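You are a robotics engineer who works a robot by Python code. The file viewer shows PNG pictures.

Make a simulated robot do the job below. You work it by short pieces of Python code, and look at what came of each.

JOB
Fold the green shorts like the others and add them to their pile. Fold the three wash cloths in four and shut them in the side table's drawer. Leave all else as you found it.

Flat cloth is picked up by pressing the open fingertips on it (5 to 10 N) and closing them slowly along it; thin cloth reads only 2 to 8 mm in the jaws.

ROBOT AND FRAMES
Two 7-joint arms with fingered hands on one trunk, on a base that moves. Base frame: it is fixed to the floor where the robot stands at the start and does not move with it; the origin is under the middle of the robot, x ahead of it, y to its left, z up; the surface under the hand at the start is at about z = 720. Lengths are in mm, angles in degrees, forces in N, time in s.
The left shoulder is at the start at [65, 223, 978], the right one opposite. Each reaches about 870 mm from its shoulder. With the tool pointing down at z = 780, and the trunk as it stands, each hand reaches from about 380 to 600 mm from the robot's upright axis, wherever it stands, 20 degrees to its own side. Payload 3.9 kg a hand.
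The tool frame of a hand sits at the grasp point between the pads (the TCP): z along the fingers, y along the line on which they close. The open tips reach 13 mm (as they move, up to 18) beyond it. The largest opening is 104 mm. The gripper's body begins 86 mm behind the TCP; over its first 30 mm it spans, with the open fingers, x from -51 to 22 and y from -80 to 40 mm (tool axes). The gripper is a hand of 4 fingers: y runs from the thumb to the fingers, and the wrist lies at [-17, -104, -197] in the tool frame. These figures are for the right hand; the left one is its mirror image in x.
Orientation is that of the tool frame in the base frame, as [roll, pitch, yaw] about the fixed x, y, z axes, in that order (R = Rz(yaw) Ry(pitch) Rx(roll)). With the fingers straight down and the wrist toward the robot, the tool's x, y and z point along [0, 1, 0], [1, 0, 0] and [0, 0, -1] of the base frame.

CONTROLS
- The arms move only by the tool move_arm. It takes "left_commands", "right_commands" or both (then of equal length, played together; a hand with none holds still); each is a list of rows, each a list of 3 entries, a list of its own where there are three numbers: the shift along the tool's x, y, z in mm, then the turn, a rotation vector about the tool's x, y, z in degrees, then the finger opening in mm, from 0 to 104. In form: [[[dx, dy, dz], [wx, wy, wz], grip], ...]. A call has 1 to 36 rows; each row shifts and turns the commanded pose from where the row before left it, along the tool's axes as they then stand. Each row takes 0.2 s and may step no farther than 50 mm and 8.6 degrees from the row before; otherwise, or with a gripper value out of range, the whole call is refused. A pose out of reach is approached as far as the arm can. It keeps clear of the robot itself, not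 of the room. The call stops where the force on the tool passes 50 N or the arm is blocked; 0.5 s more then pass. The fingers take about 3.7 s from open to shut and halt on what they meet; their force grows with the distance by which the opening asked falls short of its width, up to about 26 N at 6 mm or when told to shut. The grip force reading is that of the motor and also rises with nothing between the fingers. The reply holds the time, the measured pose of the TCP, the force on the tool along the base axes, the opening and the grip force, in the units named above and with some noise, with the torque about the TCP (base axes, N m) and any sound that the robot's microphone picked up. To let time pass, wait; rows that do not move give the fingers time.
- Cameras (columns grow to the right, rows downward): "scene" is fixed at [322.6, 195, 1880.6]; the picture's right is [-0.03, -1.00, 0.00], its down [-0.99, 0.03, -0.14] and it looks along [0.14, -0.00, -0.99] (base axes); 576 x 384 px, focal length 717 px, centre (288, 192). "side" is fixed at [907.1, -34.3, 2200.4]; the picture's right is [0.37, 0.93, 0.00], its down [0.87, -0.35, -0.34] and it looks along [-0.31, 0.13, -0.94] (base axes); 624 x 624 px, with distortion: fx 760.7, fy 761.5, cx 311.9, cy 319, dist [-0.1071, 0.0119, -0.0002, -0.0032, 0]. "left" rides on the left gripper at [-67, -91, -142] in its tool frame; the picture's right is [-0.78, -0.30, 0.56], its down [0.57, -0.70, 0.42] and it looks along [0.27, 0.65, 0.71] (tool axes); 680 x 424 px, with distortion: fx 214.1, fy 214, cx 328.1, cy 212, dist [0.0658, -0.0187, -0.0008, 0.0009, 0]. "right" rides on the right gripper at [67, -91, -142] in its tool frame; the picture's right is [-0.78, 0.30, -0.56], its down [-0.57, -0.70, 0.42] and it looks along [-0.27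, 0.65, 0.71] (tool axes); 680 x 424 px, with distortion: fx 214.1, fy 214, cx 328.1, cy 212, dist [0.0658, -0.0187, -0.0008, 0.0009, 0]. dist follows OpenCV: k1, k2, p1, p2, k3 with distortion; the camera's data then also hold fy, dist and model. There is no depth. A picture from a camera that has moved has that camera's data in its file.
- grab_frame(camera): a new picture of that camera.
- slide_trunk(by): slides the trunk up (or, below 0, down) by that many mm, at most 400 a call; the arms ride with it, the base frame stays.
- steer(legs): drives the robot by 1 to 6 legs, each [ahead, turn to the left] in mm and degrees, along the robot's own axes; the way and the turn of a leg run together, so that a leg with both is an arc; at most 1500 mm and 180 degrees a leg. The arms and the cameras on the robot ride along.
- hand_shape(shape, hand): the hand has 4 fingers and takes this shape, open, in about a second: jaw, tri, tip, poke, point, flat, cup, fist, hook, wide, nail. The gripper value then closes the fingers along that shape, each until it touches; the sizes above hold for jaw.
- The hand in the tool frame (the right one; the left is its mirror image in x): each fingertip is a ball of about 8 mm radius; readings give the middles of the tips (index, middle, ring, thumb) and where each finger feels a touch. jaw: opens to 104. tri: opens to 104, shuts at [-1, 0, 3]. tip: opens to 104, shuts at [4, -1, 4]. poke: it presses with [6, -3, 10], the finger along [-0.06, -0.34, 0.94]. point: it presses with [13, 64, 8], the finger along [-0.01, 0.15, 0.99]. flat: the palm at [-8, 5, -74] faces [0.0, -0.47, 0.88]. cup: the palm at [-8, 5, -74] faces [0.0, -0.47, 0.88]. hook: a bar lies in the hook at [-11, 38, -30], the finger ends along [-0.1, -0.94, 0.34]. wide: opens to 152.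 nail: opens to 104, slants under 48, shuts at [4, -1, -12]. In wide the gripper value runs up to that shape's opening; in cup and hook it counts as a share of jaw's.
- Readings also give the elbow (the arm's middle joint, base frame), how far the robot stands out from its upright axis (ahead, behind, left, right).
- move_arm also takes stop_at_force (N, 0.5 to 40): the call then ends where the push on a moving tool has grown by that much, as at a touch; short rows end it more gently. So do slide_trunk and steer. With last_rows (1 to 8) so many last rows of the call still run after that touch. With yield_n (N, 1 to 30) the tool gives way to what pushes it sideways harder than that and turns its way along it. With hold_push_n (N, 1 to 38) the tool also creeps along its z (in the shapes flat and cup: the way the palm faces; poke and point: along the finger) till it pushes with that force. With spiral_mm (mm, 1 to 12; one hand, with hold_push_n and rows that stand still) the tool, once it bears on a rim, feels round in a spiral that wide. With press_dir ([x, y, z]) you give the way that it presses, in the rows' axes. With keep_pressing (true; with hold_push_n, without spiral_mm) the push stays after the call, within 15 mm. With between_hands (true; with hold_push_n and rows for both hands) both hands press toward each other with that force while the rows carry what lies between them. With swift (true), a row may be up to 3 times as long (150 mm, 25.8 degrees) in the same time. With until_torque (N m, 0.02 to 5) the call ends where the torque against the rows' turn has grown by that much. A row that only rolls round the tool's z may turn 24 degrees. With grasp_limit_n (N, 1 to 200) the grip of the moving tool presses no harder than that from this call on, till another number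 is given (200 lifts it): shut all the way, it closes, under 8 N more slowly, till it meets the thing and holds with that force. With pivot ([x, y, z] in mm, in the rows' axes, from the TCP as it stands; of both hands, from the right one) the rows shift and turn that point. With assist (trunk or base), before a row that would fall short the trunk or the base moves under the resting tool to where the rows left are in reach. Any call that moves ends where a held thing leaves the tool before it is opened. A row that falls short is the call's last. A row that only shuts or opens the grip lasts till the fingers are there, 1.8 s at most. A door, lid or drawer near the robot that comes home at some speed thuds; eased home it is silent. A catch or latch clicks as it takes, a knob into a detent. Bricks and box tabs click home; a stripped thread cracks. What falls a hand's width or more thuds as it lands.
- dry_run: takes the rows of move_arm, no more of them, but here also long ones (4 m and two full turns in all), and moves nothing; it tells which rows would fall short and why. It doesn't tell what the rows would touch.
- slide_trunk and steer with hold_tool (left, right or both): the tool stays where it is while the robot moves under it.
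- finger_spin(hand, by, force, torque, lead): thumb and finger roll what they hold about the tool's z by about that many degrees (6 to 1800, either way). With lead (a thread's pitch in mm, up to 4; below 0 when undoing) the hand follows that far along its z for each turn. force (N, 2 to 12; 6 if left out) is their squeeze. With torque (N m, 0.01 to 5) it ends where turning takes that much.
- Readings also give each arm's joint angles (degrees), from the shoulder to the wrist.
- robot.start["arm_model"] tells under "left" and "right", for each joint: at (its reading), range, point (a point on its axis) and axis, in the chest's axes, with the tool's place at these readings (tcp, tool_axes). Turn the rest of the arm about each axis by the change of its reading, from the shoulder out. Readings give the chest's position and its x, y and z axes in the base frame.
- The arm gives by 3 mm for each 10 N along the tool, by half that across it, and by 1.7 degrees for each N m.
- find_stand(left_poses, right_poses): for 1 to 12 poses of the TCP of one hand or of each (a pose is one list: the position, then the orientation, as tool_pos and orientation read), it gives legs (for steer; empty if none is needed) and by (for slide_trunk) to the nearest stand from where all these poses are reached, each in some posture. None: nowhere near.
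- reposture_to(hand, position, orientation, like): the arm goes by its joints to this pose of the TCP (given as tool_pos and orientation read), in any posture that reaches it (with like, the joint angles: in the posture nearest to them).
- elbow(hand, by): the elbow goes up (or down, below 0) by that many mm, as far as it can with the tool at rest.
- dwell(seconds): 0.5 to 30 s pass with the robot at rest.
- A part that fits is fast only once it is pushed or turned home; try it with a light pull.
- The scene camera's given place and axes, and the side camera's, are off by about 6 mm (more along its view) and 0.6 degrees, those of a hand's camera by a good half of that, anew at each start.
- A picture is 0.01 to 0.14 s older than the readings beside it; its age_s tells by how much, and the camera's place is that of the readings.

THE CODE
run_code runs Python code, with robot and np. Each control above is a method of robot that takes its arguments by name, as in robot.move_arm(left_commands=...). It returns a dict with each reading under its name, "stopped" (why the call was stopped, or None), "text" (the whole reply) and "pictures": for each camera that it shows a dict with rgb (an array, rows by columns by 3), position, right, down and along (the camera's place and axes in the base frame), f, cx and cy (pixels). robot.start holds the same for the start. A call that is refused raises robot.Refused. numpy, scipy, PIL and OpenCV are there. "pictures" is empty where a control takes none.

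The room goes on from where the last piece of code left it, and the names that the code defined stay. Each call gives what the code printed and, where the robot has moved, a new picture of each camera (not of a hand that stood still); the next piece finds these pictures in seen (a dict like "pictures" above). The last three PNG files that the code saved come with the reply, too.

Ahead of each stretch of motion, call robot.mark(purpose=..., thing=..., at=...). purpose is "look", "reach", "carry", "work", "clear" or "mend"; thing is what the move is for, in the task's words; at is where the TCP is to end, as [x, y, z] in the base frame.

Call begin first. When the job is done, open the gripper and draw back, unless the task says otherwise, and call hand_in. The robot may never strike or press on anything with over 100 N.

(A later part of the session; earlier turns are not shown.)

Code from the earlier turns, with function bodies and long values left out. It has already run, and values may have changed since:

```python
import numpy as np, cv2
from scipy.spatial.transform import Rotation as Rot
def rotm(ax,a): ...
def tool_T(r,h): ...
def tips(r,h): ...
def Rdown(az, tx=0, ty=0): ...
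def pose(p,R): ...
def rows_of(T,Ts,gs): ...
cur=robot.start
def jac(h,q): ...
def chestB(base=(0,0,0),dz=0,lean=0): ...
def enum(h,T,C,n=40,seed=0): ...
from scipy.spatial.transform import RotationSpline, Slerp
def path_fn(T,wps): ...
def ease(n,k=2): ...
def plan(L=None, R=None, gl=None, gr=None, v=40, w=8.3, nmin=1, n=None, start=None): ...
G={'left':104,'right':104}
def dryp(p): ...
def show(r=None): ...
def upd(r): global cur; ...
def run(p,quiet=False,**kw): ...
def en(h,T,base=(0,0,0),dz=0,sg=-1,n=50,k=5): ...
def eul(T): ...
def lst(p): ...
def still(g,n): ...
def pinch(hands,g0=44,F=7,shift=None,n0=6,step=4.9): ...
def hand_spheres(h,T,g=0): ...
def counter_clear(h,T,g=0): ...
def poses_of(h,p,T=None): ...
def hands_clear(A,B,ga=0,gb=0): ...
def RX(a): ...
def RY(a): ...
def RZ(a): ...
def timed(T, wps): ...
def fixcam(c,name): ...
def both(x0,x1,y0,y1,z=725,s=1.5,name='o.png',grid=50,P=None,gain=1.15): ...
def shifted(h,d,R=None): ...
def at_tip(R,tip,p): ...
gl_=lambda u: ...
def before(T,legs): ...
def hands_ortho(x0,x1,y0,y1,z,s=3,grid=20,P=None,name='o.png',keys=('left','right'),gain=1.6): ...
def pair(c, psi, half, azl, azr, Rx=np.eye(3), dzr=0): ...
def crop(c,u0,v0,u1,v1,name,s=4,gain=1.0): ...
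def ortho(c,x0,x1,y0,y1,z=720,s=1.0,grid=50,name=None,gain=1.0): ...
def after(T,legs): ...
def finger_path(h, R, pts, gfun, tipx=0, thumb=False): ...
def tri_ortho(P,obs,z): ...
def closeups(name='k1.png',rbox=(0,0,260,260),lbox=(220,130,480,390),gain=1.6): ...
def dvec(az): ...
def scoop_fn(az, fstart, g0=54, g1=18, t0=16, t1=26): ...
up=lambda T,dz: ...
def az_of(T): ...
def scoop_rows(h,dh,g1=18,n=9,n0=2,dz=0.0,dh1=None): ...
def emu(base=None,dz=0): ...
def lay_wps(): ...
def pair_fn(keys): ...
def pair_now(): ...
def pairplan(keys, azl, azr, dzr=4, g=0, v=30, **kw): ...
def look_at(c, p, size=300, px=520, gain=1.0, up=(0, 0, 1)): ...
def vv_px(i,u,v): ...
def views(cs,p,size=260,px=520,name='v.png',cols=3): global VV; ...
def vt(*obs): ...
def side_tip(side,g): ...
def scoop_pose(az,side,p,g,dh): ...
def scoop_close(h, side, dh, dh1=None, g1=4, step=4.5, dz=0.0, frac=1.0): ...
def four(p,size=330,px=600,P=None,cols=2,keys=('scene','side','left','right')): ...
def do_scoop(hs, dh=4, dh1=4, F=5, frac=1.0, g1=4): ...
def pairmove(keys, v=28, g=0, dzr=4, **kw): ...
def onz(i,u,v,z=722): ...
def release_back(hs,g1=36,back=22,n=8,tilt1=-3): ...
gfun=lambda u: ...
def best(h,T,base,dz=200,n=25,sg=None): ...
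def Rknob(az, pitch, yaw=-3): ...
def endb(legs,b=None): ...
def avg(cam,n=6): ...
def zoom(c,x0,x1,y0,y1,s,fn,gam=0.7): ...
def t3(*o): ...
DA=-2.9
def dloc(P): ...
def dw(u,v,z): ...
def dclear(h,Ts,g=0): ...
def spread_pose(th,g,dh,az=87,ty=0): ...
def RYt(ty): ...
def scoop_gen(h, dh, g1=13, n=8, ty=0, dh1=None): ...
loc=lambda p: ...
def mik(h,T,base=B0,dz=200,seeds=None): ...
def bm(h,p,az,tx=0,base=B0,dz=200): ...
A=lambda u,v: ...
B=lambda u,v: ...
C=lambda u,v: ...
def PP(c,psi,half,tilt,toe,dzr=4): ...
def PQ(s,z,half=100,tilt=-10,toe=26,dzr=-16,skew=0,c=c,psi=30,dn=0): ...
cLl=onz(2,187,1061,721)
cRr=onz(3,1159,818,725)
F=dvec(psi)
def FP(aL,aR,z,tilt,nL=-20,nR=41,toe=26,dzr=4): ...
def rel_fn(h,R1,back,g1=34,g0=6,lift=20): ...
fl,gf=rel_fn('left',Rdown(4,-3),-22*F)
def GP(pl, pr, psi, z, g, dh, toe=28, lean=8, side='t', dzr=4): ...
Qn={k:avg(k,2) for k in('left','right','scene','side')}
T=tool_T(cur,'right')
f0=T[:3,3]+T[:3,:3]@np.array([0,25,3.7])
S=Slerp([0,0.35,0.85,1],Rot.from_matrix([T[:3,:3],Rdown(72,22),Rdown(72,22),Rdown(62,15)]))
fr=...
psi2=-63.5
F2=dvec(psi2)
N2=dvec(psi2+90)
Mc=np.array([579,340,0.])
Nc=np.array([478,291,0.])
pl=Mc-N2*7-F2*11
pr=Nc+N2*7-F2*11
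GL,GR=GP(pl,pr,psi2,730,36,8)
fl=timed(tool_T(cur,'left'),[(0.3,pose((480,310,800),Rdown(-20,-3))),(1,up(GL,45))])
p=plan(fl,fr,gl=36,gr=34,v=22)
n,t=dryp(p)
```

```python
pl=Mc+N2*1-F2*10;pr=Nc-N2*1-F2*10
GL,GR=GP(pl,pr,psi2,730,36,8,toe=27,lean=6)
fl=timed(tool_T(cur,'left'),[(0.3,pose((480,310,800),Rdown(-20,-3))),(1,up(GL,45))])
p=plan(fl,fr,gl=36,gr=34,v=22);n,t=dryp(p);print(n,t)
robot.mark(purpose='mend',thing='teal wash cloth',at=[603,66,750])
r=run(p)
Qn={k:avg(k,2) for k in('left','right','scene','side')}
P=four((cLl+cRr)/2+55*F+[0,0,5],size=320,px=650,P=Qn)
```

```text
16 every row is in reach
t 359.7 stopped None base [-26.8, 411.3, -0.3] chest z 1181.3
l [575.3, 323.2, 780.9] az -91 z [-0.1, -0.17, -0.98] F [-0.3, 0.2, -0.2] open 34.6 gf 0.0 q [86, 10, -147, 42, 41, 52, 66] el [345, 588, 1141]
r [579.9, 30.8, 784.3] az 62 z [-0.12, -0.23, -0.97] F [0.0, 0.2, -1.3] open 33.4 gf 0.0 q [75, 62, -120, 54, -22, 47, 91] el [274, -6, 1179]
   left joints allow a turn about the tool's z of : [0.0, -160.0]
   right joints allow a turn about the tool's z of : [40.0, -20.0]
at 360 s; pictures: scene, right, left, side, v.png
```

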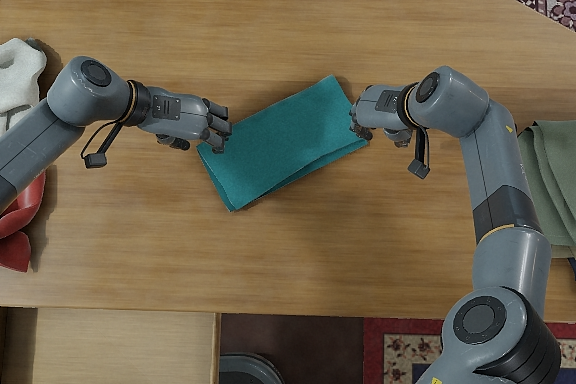

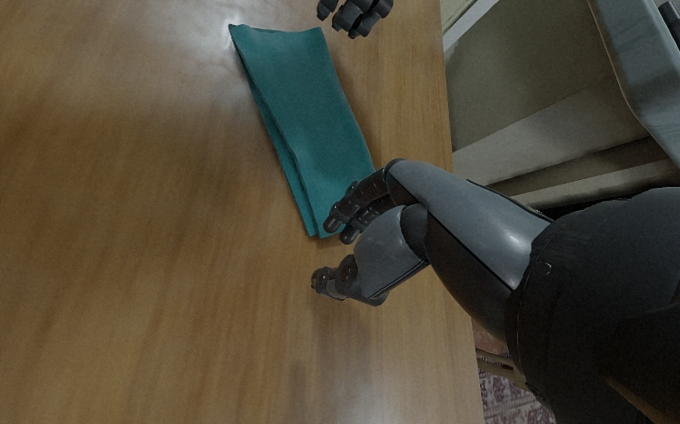

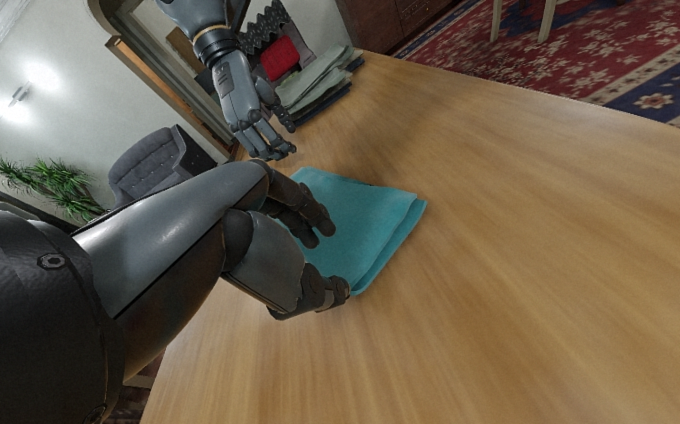

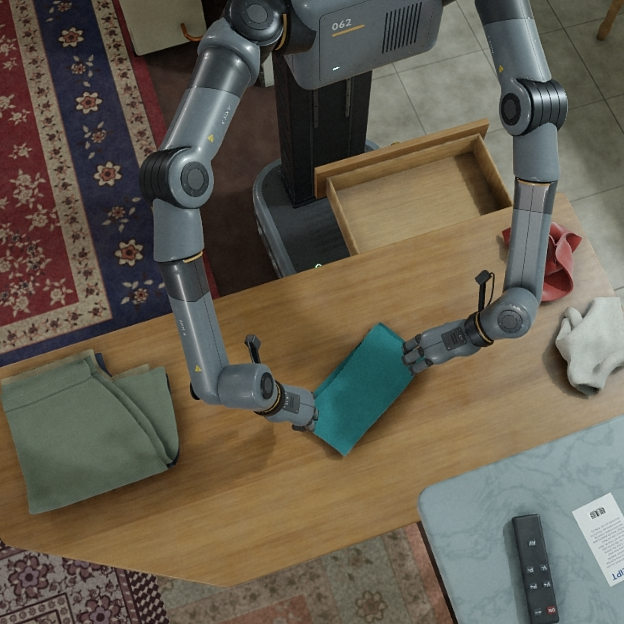

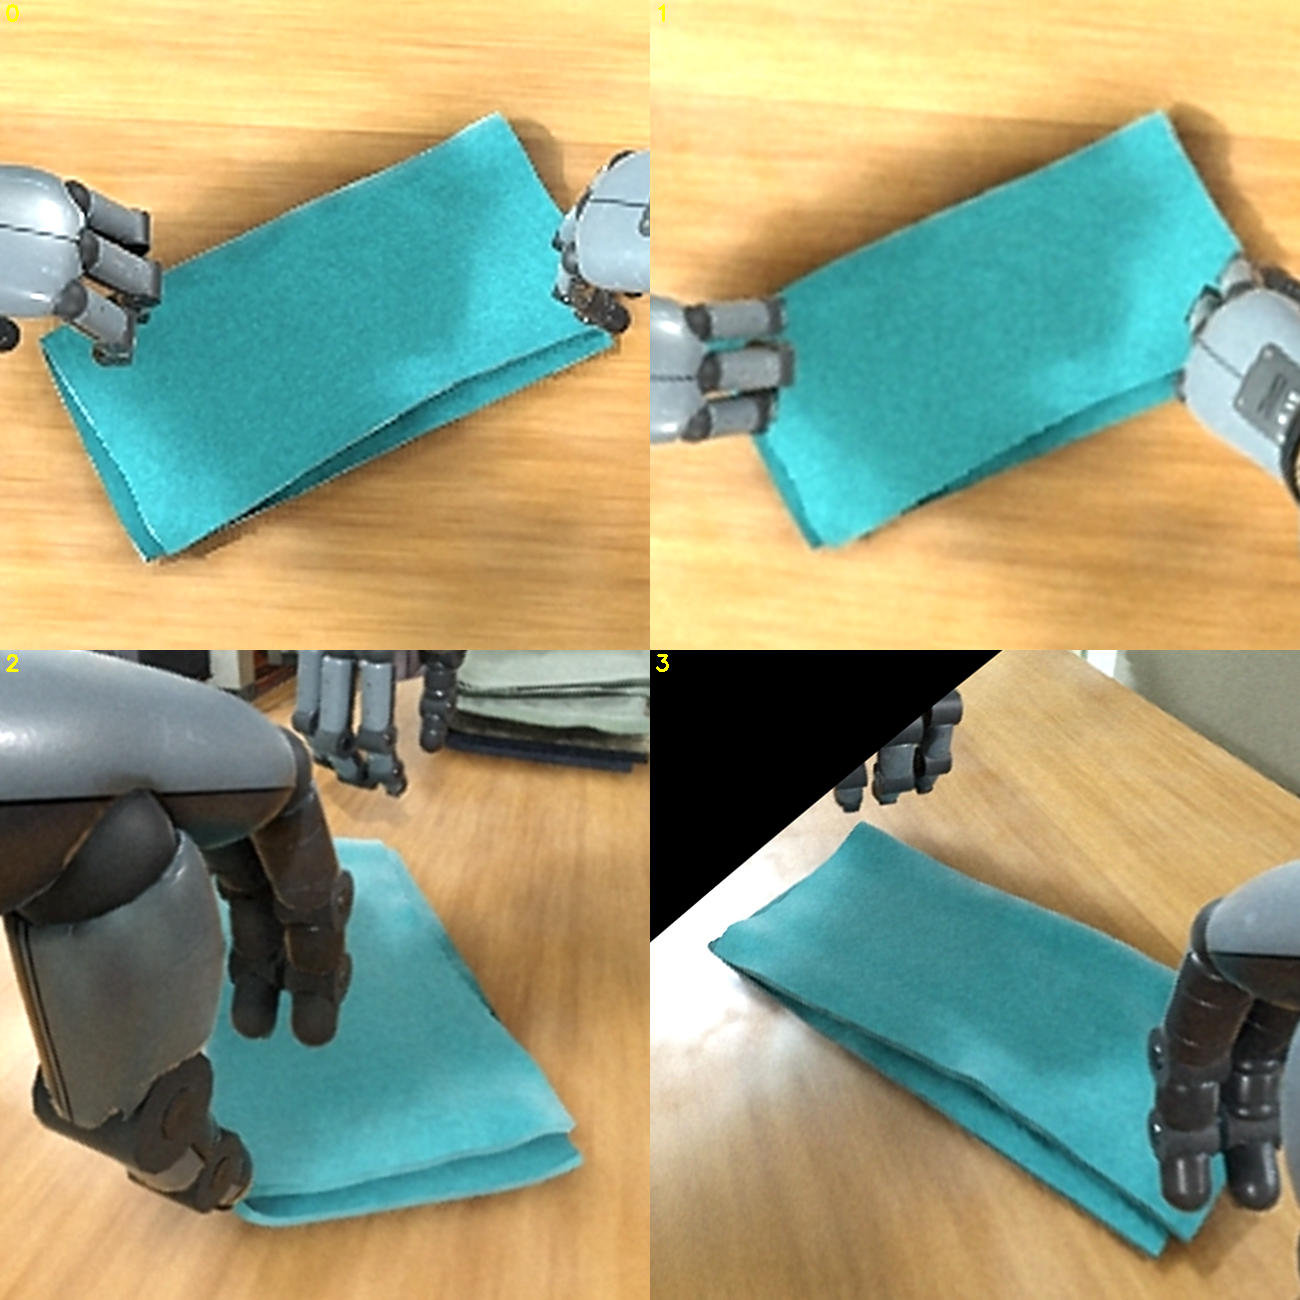

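```python
Nc=onz(2,582,1160,721);print(Nc,onz(2,575,1128,725),onz(2,255,1222,722),onz(0,148,561,722),onz(0,41,343,730))
def PL2(c,psi,half,tilt,toe=27,lean=6,dzr=4):
    a,b=pair(c,psi,half,-toe,toe,RY(tilt),dzr);return a@RYt(-lean),b@RYt(lean)
def DP(u,v,z,half=38,tilt=-10,**k): return PL2(dw(u,v,z),DA,half,tilt,**k)
def seqtest(backs=230,v=103,hang=(450,430,1005)):
    E=emu((-26.8-backs,411.3,-0.3))
    seq=[(up(GL,45),up(GR,45)),(GL,GR),PL2((535,290,745),psi2,38,-15),PL2((520,300,860),-50,38,-12),PL2(hang,-3,38,-10)]
    for u,z,t in((50,900,-5),(72,838,-5),(130,778,0),(190,722,0),(160,700,-10),(110,660,-18),(92,620,-20)):
        a,b=DP(u,v,z,tilt=t);seq.append((E@a,E@b))
    return seq
seq=seqtest()
def dryseq(seq,g=10):
    L=rows_of(tool_T(cur,'left'),[s[0] for s in seq],[g]*len(seq));R=rows_of(tool_T(cur,'right'),[s[1] for s in seq],[g]*len(seq))
    return ' | '.join(l for l in robot.dry_run(left_commands=L,right_commands=R)['text'].split('\n') if 'fingertips' not in l)
pre=(tool_T(cur,'left'),pose((490,170,800),Rdown(10,0)))
print(dryseq([pre]+seq))
print([round(hands_clear(a,b,8,8)) for a,b in seq])
for s in seq: print(mik('left',s[0]),mik('right',s[1]))
```

```text
[473.2 275.9 721. ] [476.2 264.9 725. ] [578.9 332.3 722. ] [476.3 287.5 722. ] [582.6 341.1 730. ]
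every row is in reach
[34, 34, 13, 13, 13, 13, 13, 13, 13, 13, 13, 13]
(40, [70, 17, -74, 47, 124, -53, -68]) (33, [2, 10, -38, 104, -36, -82, 78])
(27, [63, 4, -53, 29, 104, -61, -76]) (37, [3, 14, -42, 98, -34, -78, 86])
(39, [66, 16, -76, 51, 125, -43, -74]) (33, [4, 10, -40, 95, -39, -82, 80])
(53, [52, 30, -56, 91, 76, -49, -23]) (28, [1, 5, -32, 116, -33, -85, 50])
(10, [13, -13, -20, 134, -1, -105, -7]) (12, [14, -11, -30, 132, -8, -103, 6])
(6, [-15, -17, -30, 138, -8, -92, -18]) (10, [-15, -13, -42, 134, -18, -88, -2])
(14, [-15, -9, -27, 130, -1, -80, -14]) (17, [-14, -6, -38, 127, -12, -77, 3])
(31, [0, 8, -26, 113, 13, -73, 2]) (32, [3, 9, -35, 112, 5, -71, 17])
(48, [17, 25, -40, 96, 25, -55, 17]) (48, [21, 25, -49, 96, 17, -55, 34])
(44, [4, 21, -39, 100, 10, -44, 14]) (46, [9, 23, -49, 98, -3, -45, 38])
(50, [39, 49, -97, 94, -39, -35, 111]) (50, [3, 27, -57, 94, -31, -34, 61])
(59, [9, 39, -66, 85, -52, -22, 92]) (58, [19, 35, -80, 86, -45, -39, 98])
at 360 s; pictures: scene, side
```

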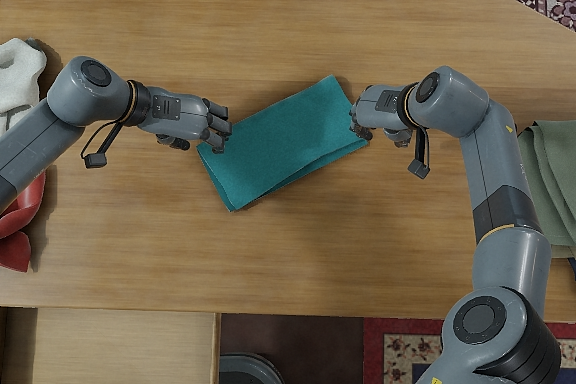

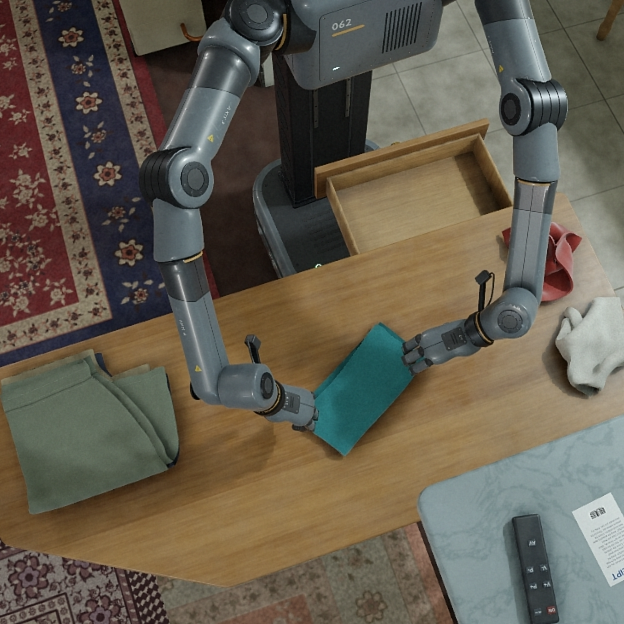

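```python
Mc=np.array([579,333,0.]);Nc=np.array([479,288,0.])
GL,GR=GP(Mc+N2*1-F2*10,Nc-N2*1-F2*10,psi2,730,36,8,toe=27,lean=6)
fr=timed(tool_T(cur,'right'),[(0.45,pose((490,150,805),Rdown(12,3))),(1,up(GR,42))])
fl=timed(tool_T(cur,'left'),[(0.5,tool_T(cur,'left')),(1,up(GL,38))])
p=plan(fl,fr,gl=36,gr=36,v=32);n,t=dryp(p);c=min(hands_clear(a,b,36,36) for a,b in zip(poses_of('left',p),poses_of('right',p)));print(n,t,c)
if 'every' in t and c>15:
    robot.mark(purpose='reach',thing='teal wash cloth',at=lst(GR[:3,3]))
    r=run(p)
    Qn={k:avg(k,2) for k in('left','right','scene','side')}
    P=four((528,310,725),size=190,px=650,P=Qn)
    print(tips(cur,'left'),tips(cur,'right'))
```

```text
16 right hand would fall short: row 10, 11, 12, 13, 14, 15, 16 (row 10: joint 5, 7 at its end (1 is at the shoulder); short by 18.0 mm and 7.0 degrees; another posture of the arm reaches the last pose; with assist the robot looks for a place from which the rows are in reach) 24.497574612764744
at 360 s; pictures: scene, side
```

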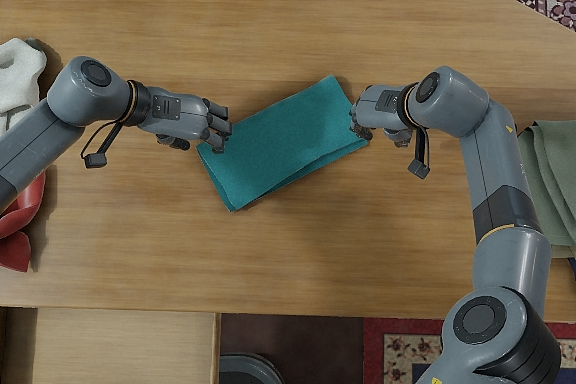

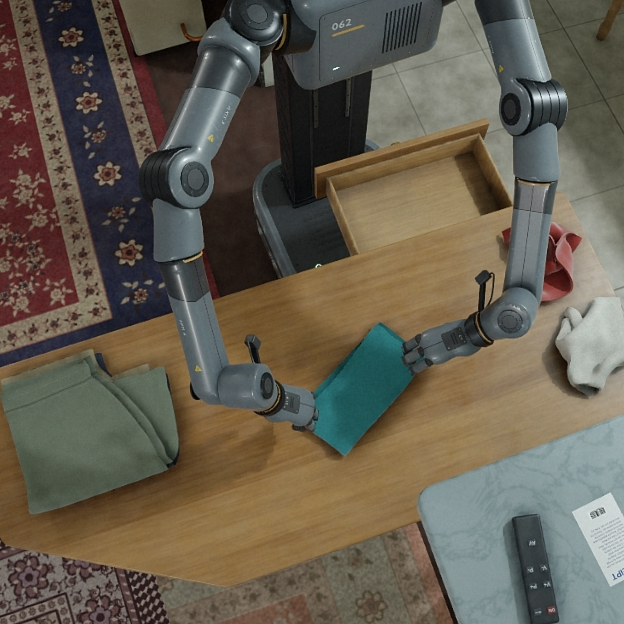

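```python
TR=tool_T(cur,'right');ok=[]
for via,az,tx,ty in[((490,170,800),10,0,0),((490,150,805),25,0,0),((480,160,805),30,0,0),((470,150,805),35,-5,0),((490,160,800),20,-10,0),((490,160,800),20,0,10),((490,160,800),20,0,-10)]:
    fr=timed(TR,[(0.45,pose(via,Rdown(az,tx,ty))),(1,up(GR,42))])
    p=plan(fl,fr,gl=36,gr=36,v=32);n,t=dryp(p);c=min(hands_clear(a,b,36,36) for a,b in zip(poses_of('left',p),poses_of('right',p)));print(via,az,tx,ty,n,t[:90],round(c))
    if 'every' in t: ok.append(p)
```

```text
(490, 170, 800) 10 0 0 16 every row is in reach 24
(490, 150, 805) 25 0 0 16 every row is in reach 24
(480, 160, 805) 30 0 0 17 every row is in reach 24
(470, 150, 805) 35 -5 0 18 every row is in reach 24
(490, 160, 800) 20 -10 0 15 every row is in reach 24
(490, 160, 800) 20 0 10 15 every row is in reach 24
(490, 160, 800) 20 0 -10 15 every row is in reach 24
at 360 s; pictures: scene, side
```

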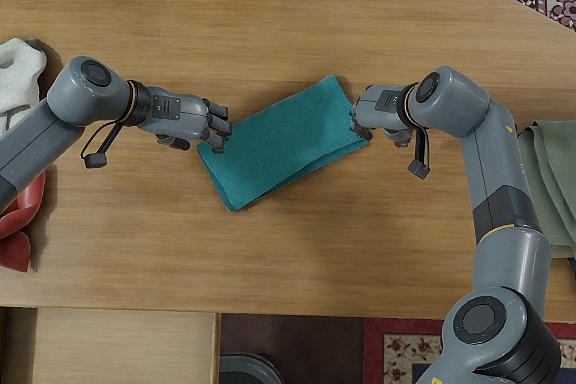

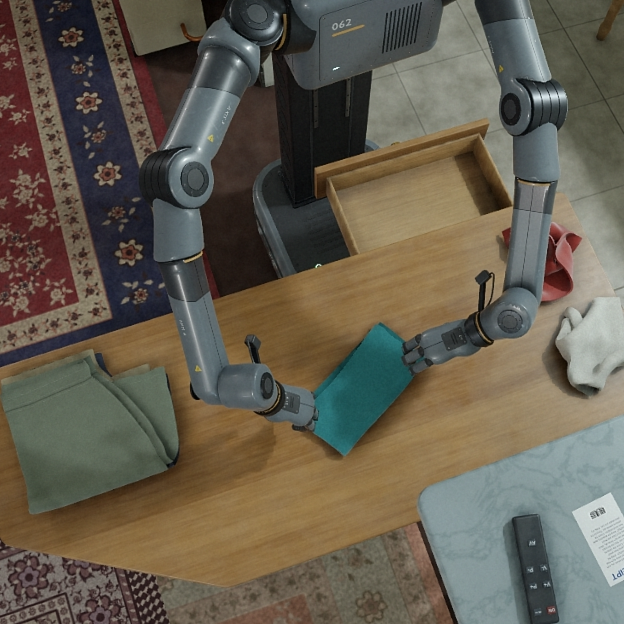

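```python
p=ok[2]
robot.mark(purpose='reach',thing='teal wash cloth',at=lst(GR[:3,3]))
r=run(p)
Qn={k:avg(k,2) for k in('left','right','scene','side')}
P=four((528,310,725),size=190,px=650,P=Qn)
print(tips(cur,'left'),tips(cur,'right'))
```

```text
t 363.6 stopped None base [-26.8, 411.3, -0.3] chest z 1180.6
l [575.0, 316.6, 775.8] az -90 z [-0.1, -0.18, -0.98] F [-0.2, 0.1, 0.0] open 34.6 gf 0.1 q [80, 11, -134, 36, 23, 51, 73] el [339, 599, 1112]
r [493.9, 282.0, 783.6] az -37 z [0.2, -0.02, -0.98] F [0.7, -0.1, -0.8] open 35.4 gf 0.0 q [74, 47, -114, 116, 23, -86, 148] el [312, 51, 1149]
   left joints allow a turn about the tool's z of : [0.0, -70.0]
   right joints allow a turn about the tool's z of : [60.0, -360.0]
[[565.  290.3 777.3]
 [584.7 290.  775.4]
 [606.3 290.4 777.1]
 [575.1 341.4 768.3]] [[520.3 274.  785.5]
 [508.9 258.2 782.4]
 [495.3 241.6 785. ]
 [473.6 296.9 775.7]]
at 364 s; pictures: scene, right, left, side, v.png
```

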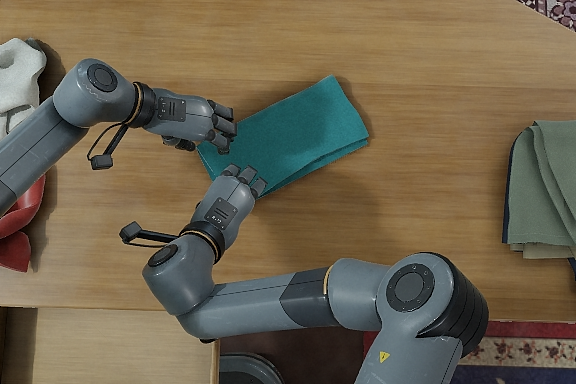

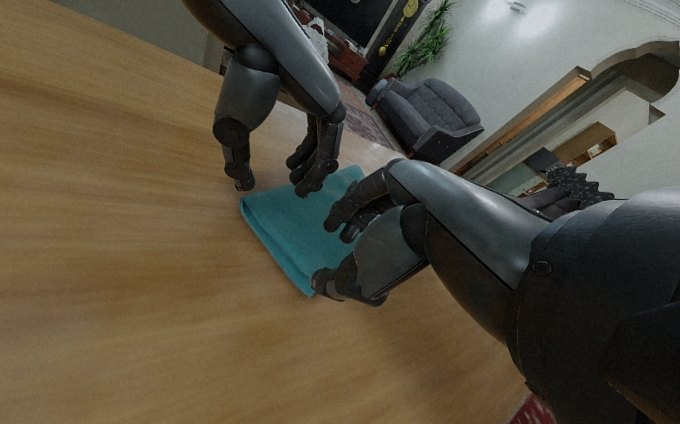

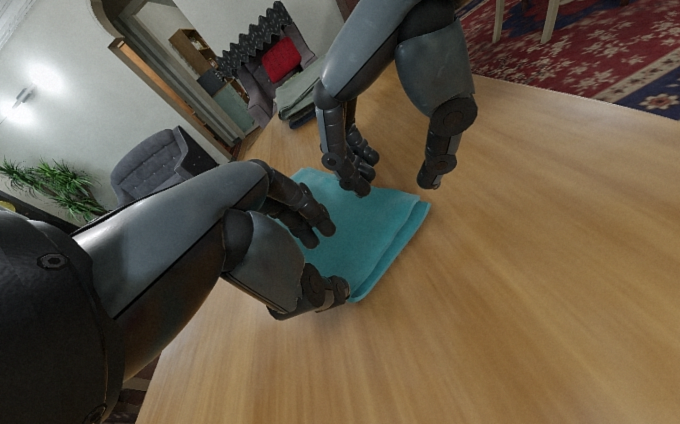

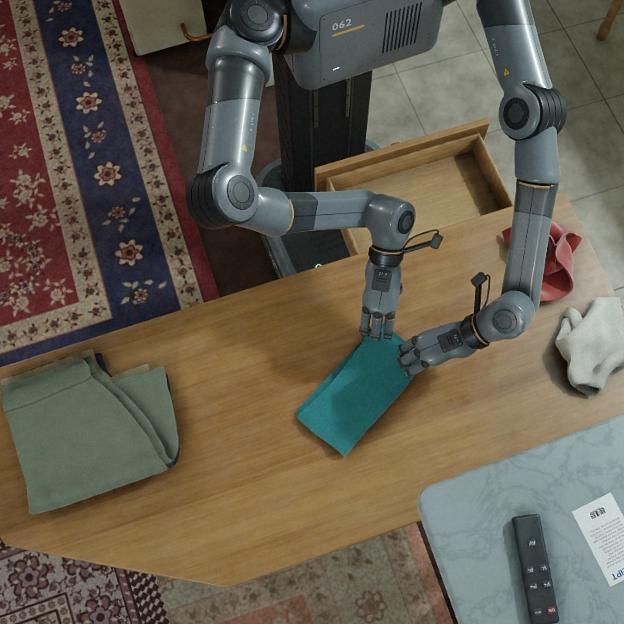

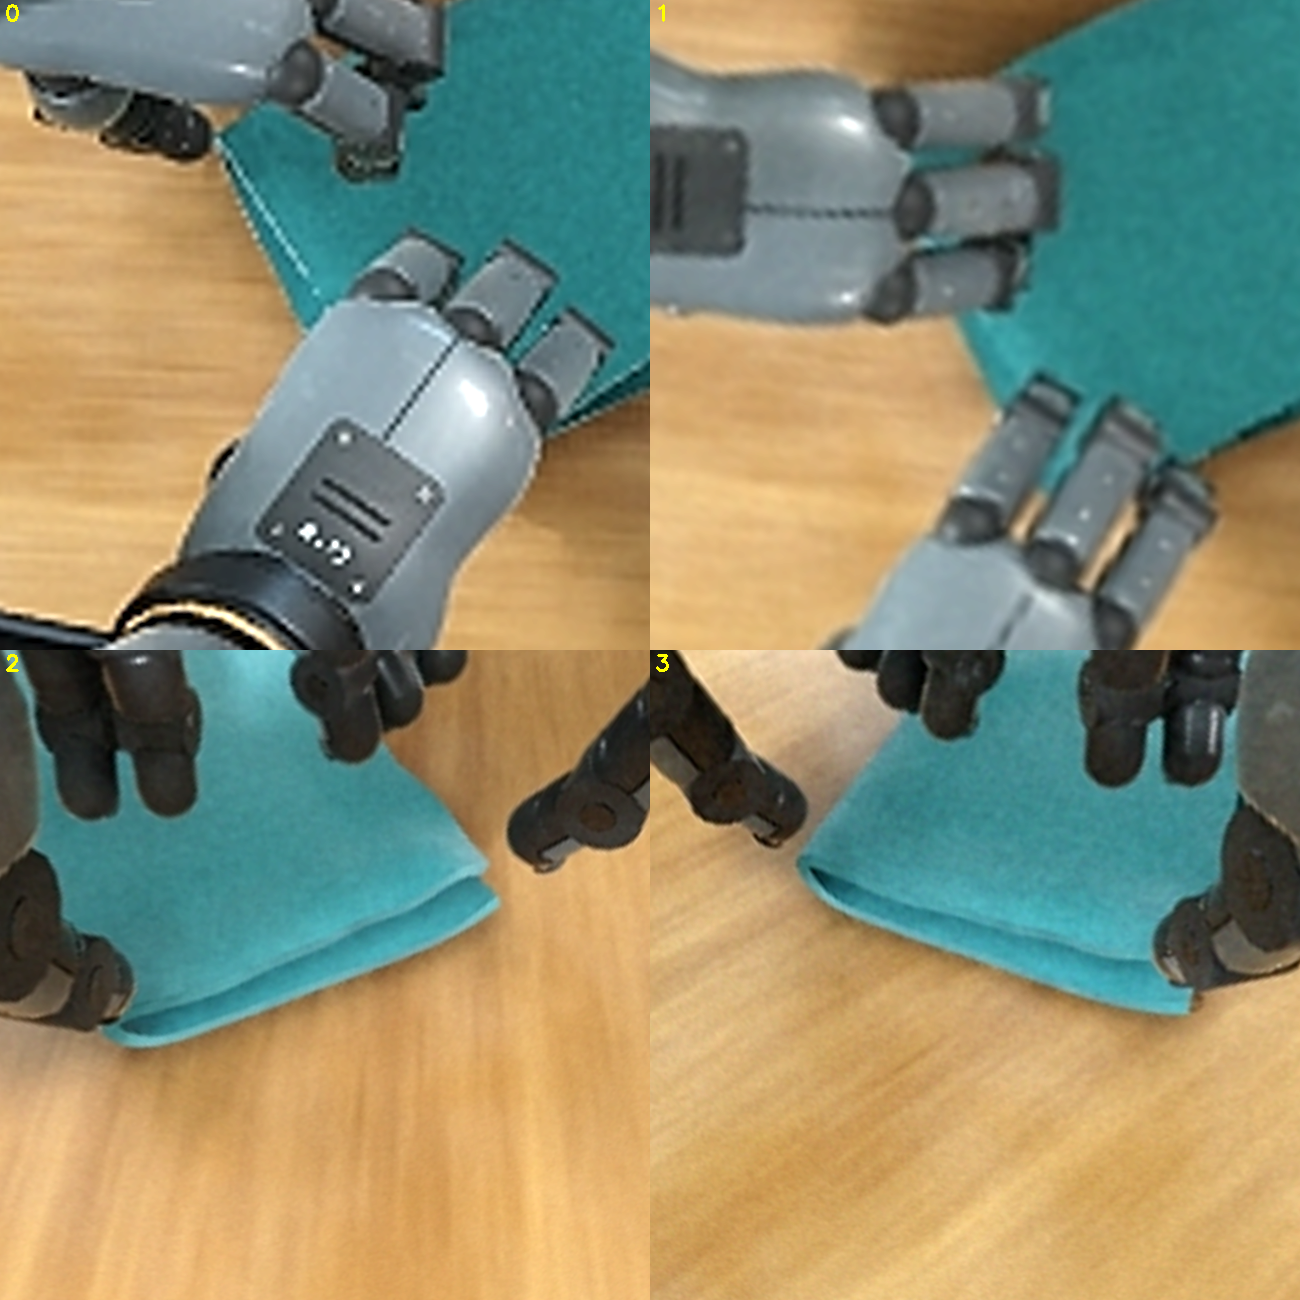

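```python
Ml=onz(2,122,1046,719);Ml2=onz(2,300,995,719);Nr=onz(3,1188,1013,722);Nr2=onz(3,1000,965,722);print(Ml,Ml2,Nr,Nr2,onz(2,100,1030,728))
def scoop_t(h,dh,dh1,ty,g1=4,step=4.5):
    # fingers stay, thumb slides in along the surface
    T=tool_T(cur,h);g0=G[h];az=az_of(T@RYt(-ty));d=dvec(az)
    p0=T[:3,3]+T[:3,:3]@side_tip('t',g0);n=int(np.ceil((g0-g1)/step));H0=np.sqrt((g0+17)**2-dh**2);Ts=[];gs=[]
    for i in range(n):
        u=(i+1)/n;g=g0+(g1-g0)*u;e=dh+(dh1-dh)*u
        S=scoop_pose(az,'t',(0,0,0),g,e);Rm=S[:3,:3]@rotm([0,1,0],np.radians(ty))
        Ts.append(at_tip(Rm,side_tip('t',g),p0+d*(H0-np.sqrt((g+17)**2-e**2))));gs.append(g if g>=12 else 0)
    return rows_of(T,Ts,gs)+still(0,3)
def press(hs,F=5):
    r=run({h+'_commands':still(G[h],4) for h in hs},hold_push_n=F,quiet=True);k=0
    while min(cur[h+'_wrist_force'][2] for h in hs)<F*0.45 and k<3:
        r=run({h+'_commands':still(G[h],3) for h in hs},hold_push_n=F,quiet=True);k+=1
    for h in hs: print(h,'pressed',cur[h+'_wrist_force'],tips(cur,h)[[0,1,3],2],r.get(h+'_touch'))
GL,GR=GP(Ml+N2*4-F2*10,Nr-N2*0-F2*10,psi2,731,36,6,toe=27,lean=5)
p=plan([GL],[GR],gl=36,gr=36,v=18);n,t=dryp(p);print(n,t,hands_clear(GL,GR,36,36))
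if 'every' in t:
    r=run(p,quiet=True);press(['left','right'],5)
    Qn={k:avg(k,2) for k in('left','right')}
    P=four((528,300,728),size=170,px=650,P=Qn,keys=('left','right'))
```

```text
[584.8 332.3 719. ] [535.3 313.4 719. ] [479.  271.5 722. ] [527.2 300.6 722. ] [588.8 332.4 728. ]
4 left hand would fall short: row 3, 4 (row 3: joint 3 at its end (1 is at the shoulder); short by 9.0 mm and 0.0 degrees; the last pose is in reach with the trunk moved by -50.0 mm; with assist the robot looks for a place from which the rows are in reach) 35.66004096958747
at 364 s; pictures: scene, side
```

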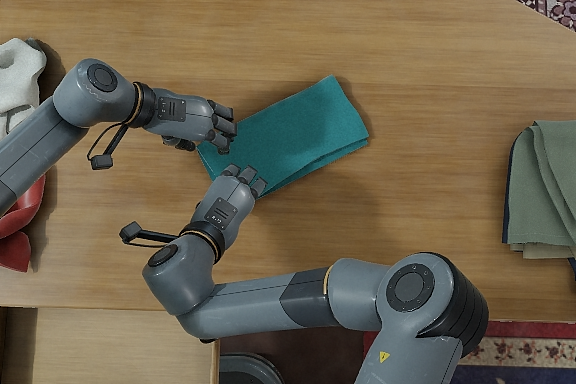

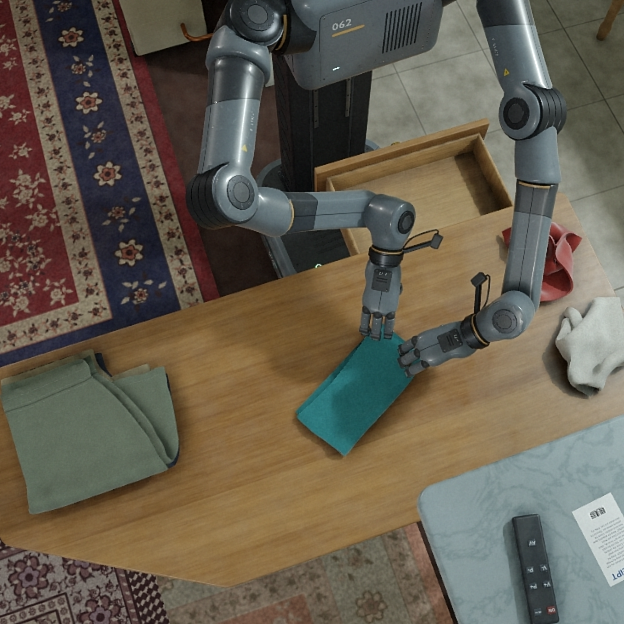

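```python
p=plan([up(GL,36)],[up(GR,36)],gl=36,gr=36,v=18);n,t=dryp(p);print(n,t)
if 'every' in t:
    r=run(p,quiet=True)
    r=robot.slide_trunk(by=-35);upd(r);show()
    press(['left','right'],5)
    Qn={k:avg(k,2) for k in('left','right')}
    P=four((528,300,728),size=170,px=650,P=Qn,keys=('left','right'))
```

```text
2 every row is in reach
t 365.8 stopped None base [-26.8, 411.3, -0.3] chest z 1145.4
l [584.1, 316.4, 739.1] az -91 z [-0.09, -0.15, -0.98] F [-0.1, -0.1, 0.3] open 34.6 gf 0.1 q [77, 7, -134, 26, 20, 55, 77] el [331, 586, 1060]
r [495.9, 264.5, 743.0] az -36 z [0.17, -0.01, -0.99] F [0.4, -0.1, -0.2] open 35.5 gf 0.0 q [74, 50, -115, 116, 23, -81, 146] el [305, 38, 1120]
left pressed [0.5, 0.4, 3.3] [737.1 735.4 730.1] [None, None, None, [-4.6, -29.4, 12.2]]
right pressed [-0.2, -0.1, 4.1] [742.3 739.5 734.9] None
at 367 s; pictures: scene, right, left, side, v.png
```

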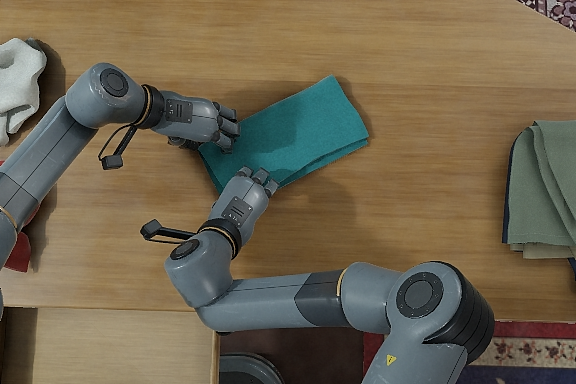

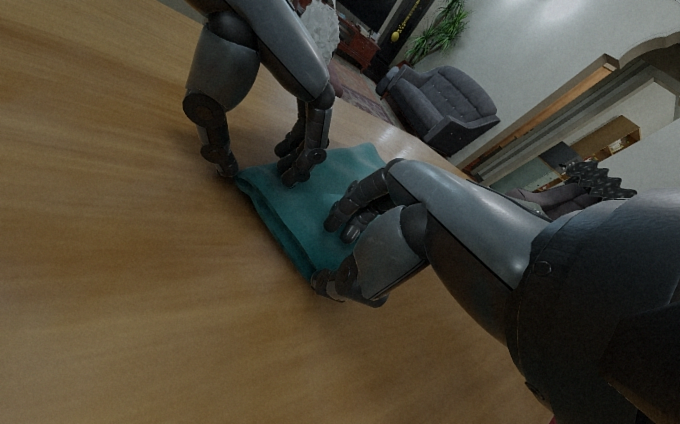

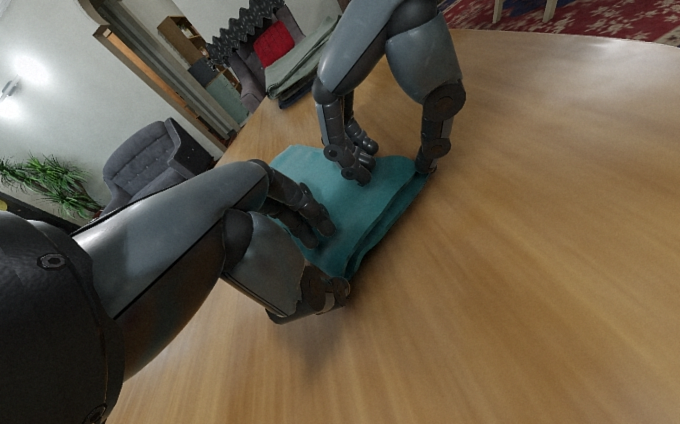

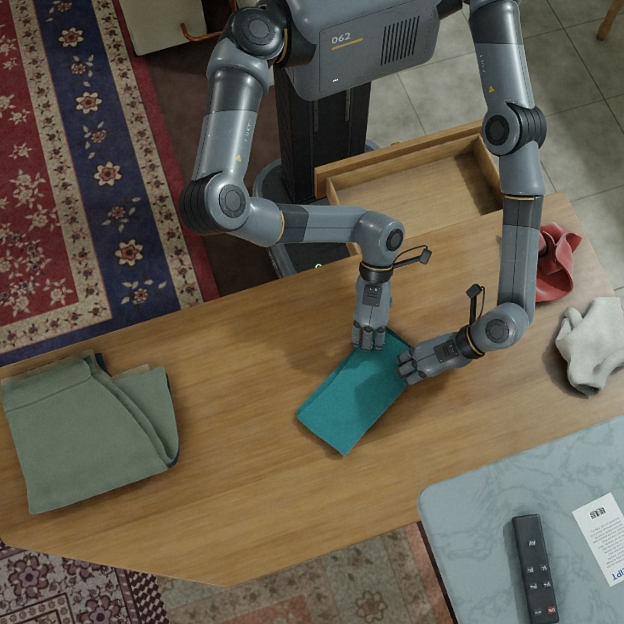

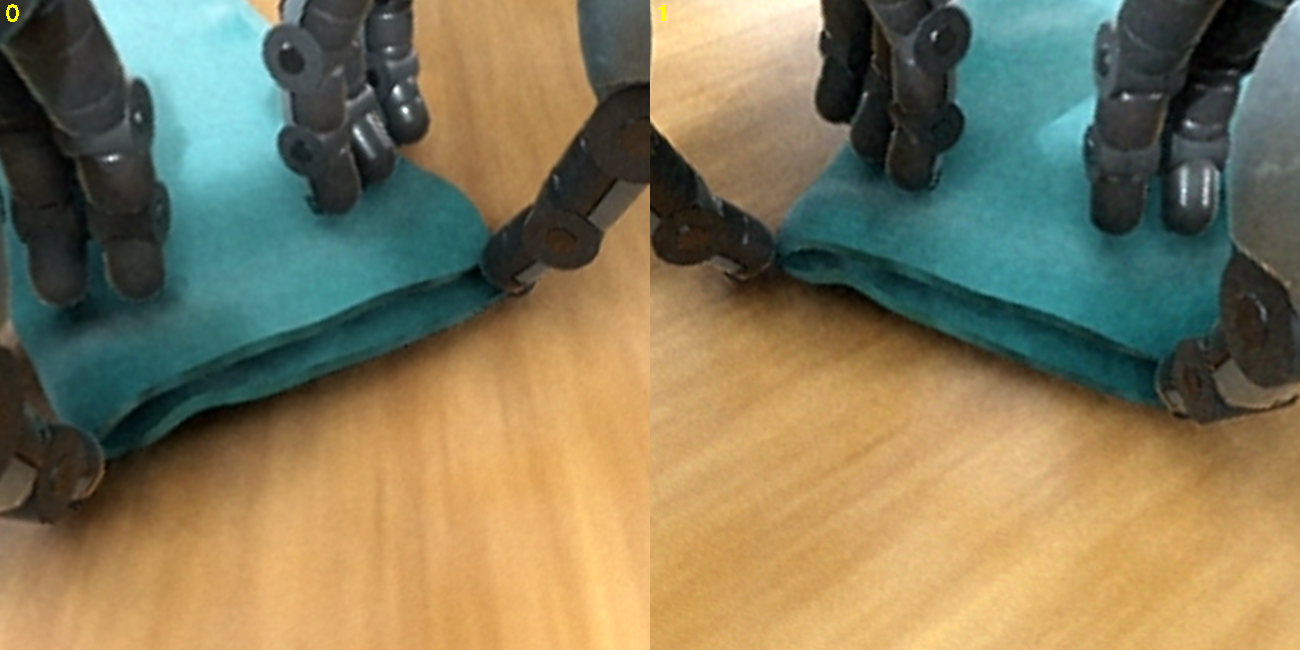

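```python
rl=scoop_t('left',6,6,-5);rr=scoop_t('right',7.5,7,5)
p={'left_commands':rl,'right_commands':rr};n,t=dryp(p);print(n,t,min(hands_clear(a,b,r_[2],r_[2]) for a,b,r_ in zip(poses_of('left',p),poses_of('right',p),rl)))
if 'every' in t:
    r=run(p,hold_push_n=5)
    if cur['left_grip_force']>18 and cur['right_grip_force']>18:
        robot.mark(purpose='carry',thing='teal wash cloth',at=lst(dw(92,103,620)))
        r=robot.slide_trunk(by=55);upd(r);show()
    Qn={k:avg(k,2) for k in('left','right')}
    P=four((535,280,770),size=200,px=650,P=Qn,keys=('left','right'))
```

```text
11 every row is in reach 34.647507835567986
t 369.4 stopped stopped in row 8 (left hand): the held thing left the tool; the commanded pose is now the measured one base [-26.8, 411.3, -0.3] chest z 1140.5
l [583.7, 303.7, 736.9] az -90 z [-0.09, -0.28, -0.96] F [-0.9, -0.3, 6.2] open 0.0 gf 0.1 q [72, 4, -133, 17, 25, 60, 73] el [317, 577, 1026]
r [509.3, 257.1, 738.4] az -36 z [0.33, -0.13, -0.93] F [0.2, 0.3, 1.5] open 8.6 gf 25.9 q [72, 45, -118, 111, 15, -91, 149] el [312, 56, 1095]
   left hand out of reach, approached as far as the arm can : row 7 (row 7: joint 3 at its end (1 is at the shoulder); short by 1.0 mm and 1.0 degrees)
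   left joints allow a turn about the tool's z of : [0.0, -160.0]
   right joints allow a turn about the tool's z of : [50.0, -360.0]
   stopped in row 8 (left hand) : the held thing left the tool; the commanded pose is now the measured one
at 369 s; pictures: scene, right, left, side, v.png
```

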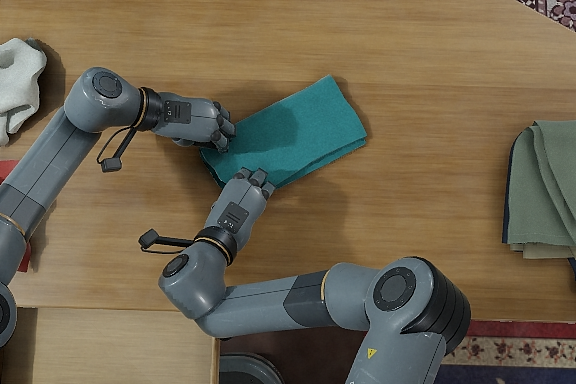

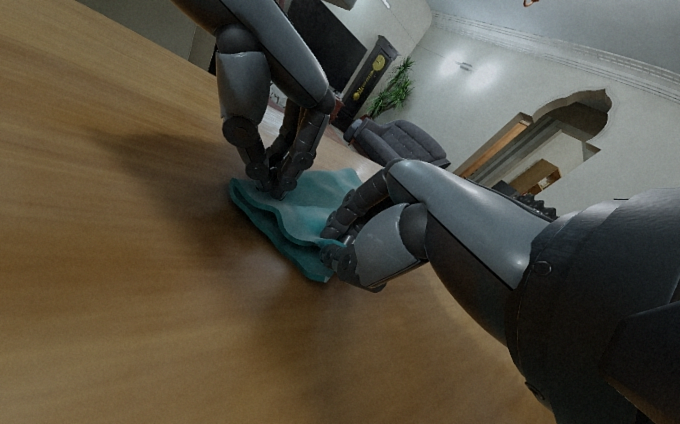

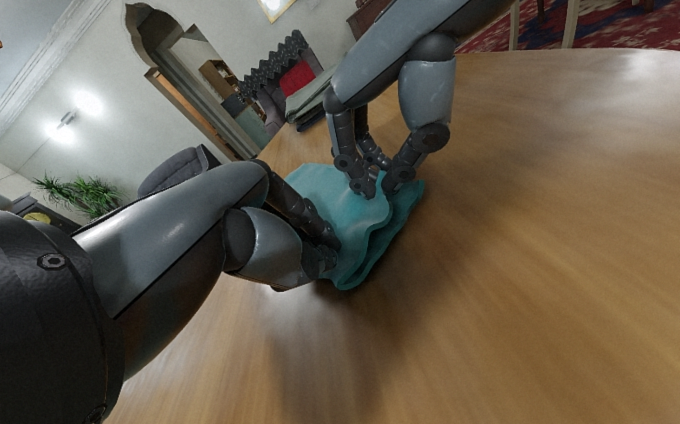

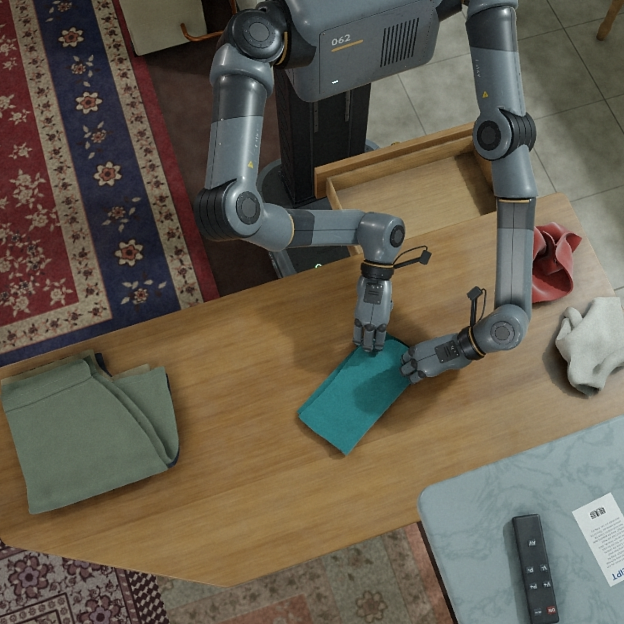

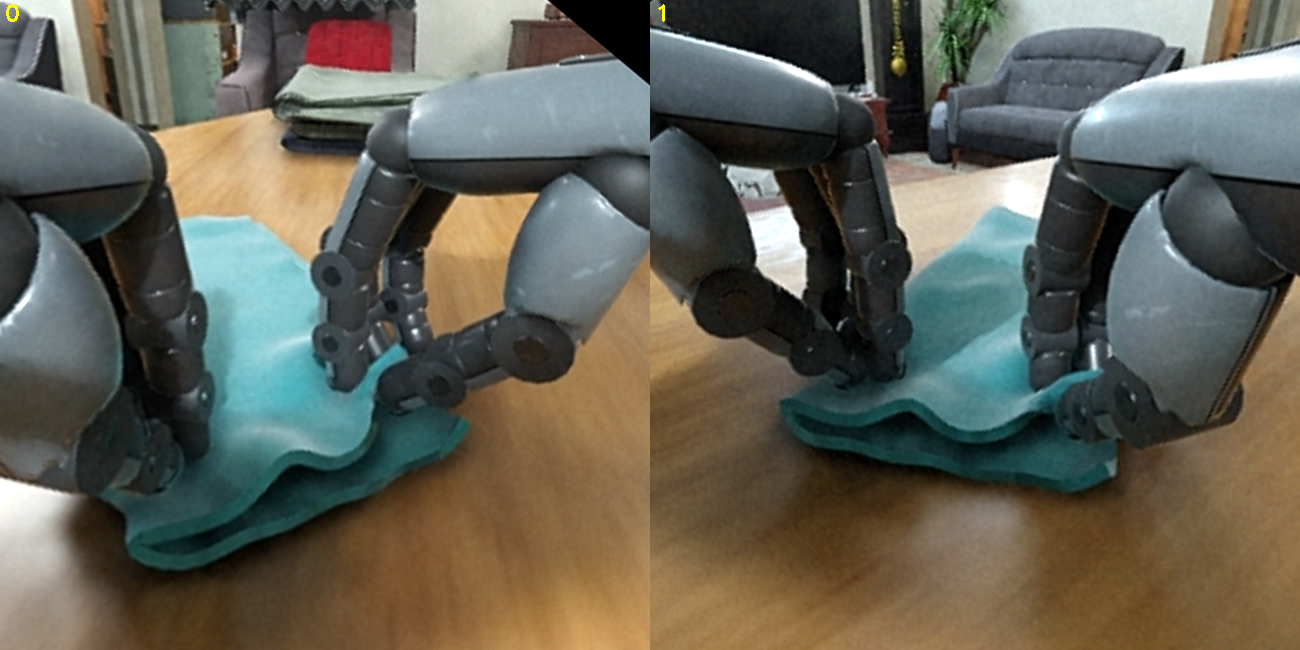

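```python
show();print(G)
print(tips(cur,'left'),tips(cur,'right'))
Qn={k:avg(k,3) for k in('left','right','scene','side')}
P=four((540,290,728),size=170,px=650,P=Qn)
```

```text
t 369.4 stopped stopped in row 8 (left hand): the held thing left the tool; the commanded pose is now the measured one base [-26.8, 411.3, -0.3] chest z 1140.5
l [583.7, 303.7, 736.9] az -90 z [-0.09, -0.28, -0.96] F [-0.9, -0.3, 6.2] open 0.0 gf 0.1 q [72, 4, -133, 17, 25, 60, 73] el [317, 577, 1026]
r [509.3, 257.1, 738.4] az -36 z [0.33, -0.13, -0.93] F [0.2, 0.3, 1.5] open 8.6 gf 25.9 q [72, 45, -118, 111, 15, -91, 149] el [312, 56, 1095]
   left hand out of reach, approached as far as the arm can : row 7 (row 7: joint 3 at its end (1 is at the shoulder); short by 1.0 mm and 1.0 degrees)
   left joints allow a turn about the tool's z of : [0.0, -160.0]
   right joints allow a turn about the tool's z of : [50.0, -360.0]
   stopped in row 8 (left hand) : the held thing left the tool; the commanded pose is now the measured one
{'left': 0, 'right': 0}
[[576.6 294.3 735.3]
 [594.3 297.  733.5]
 [612.9 301.2 733.8]
 [583.7 303.9 735.7]] [[524.9 257.1 740.5]
 [513.6 240.7 737.9]
 [497.1 229.5 738.2]
 [506.2 261.1 737.2]]
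at 369 s; pictures: v.png
```

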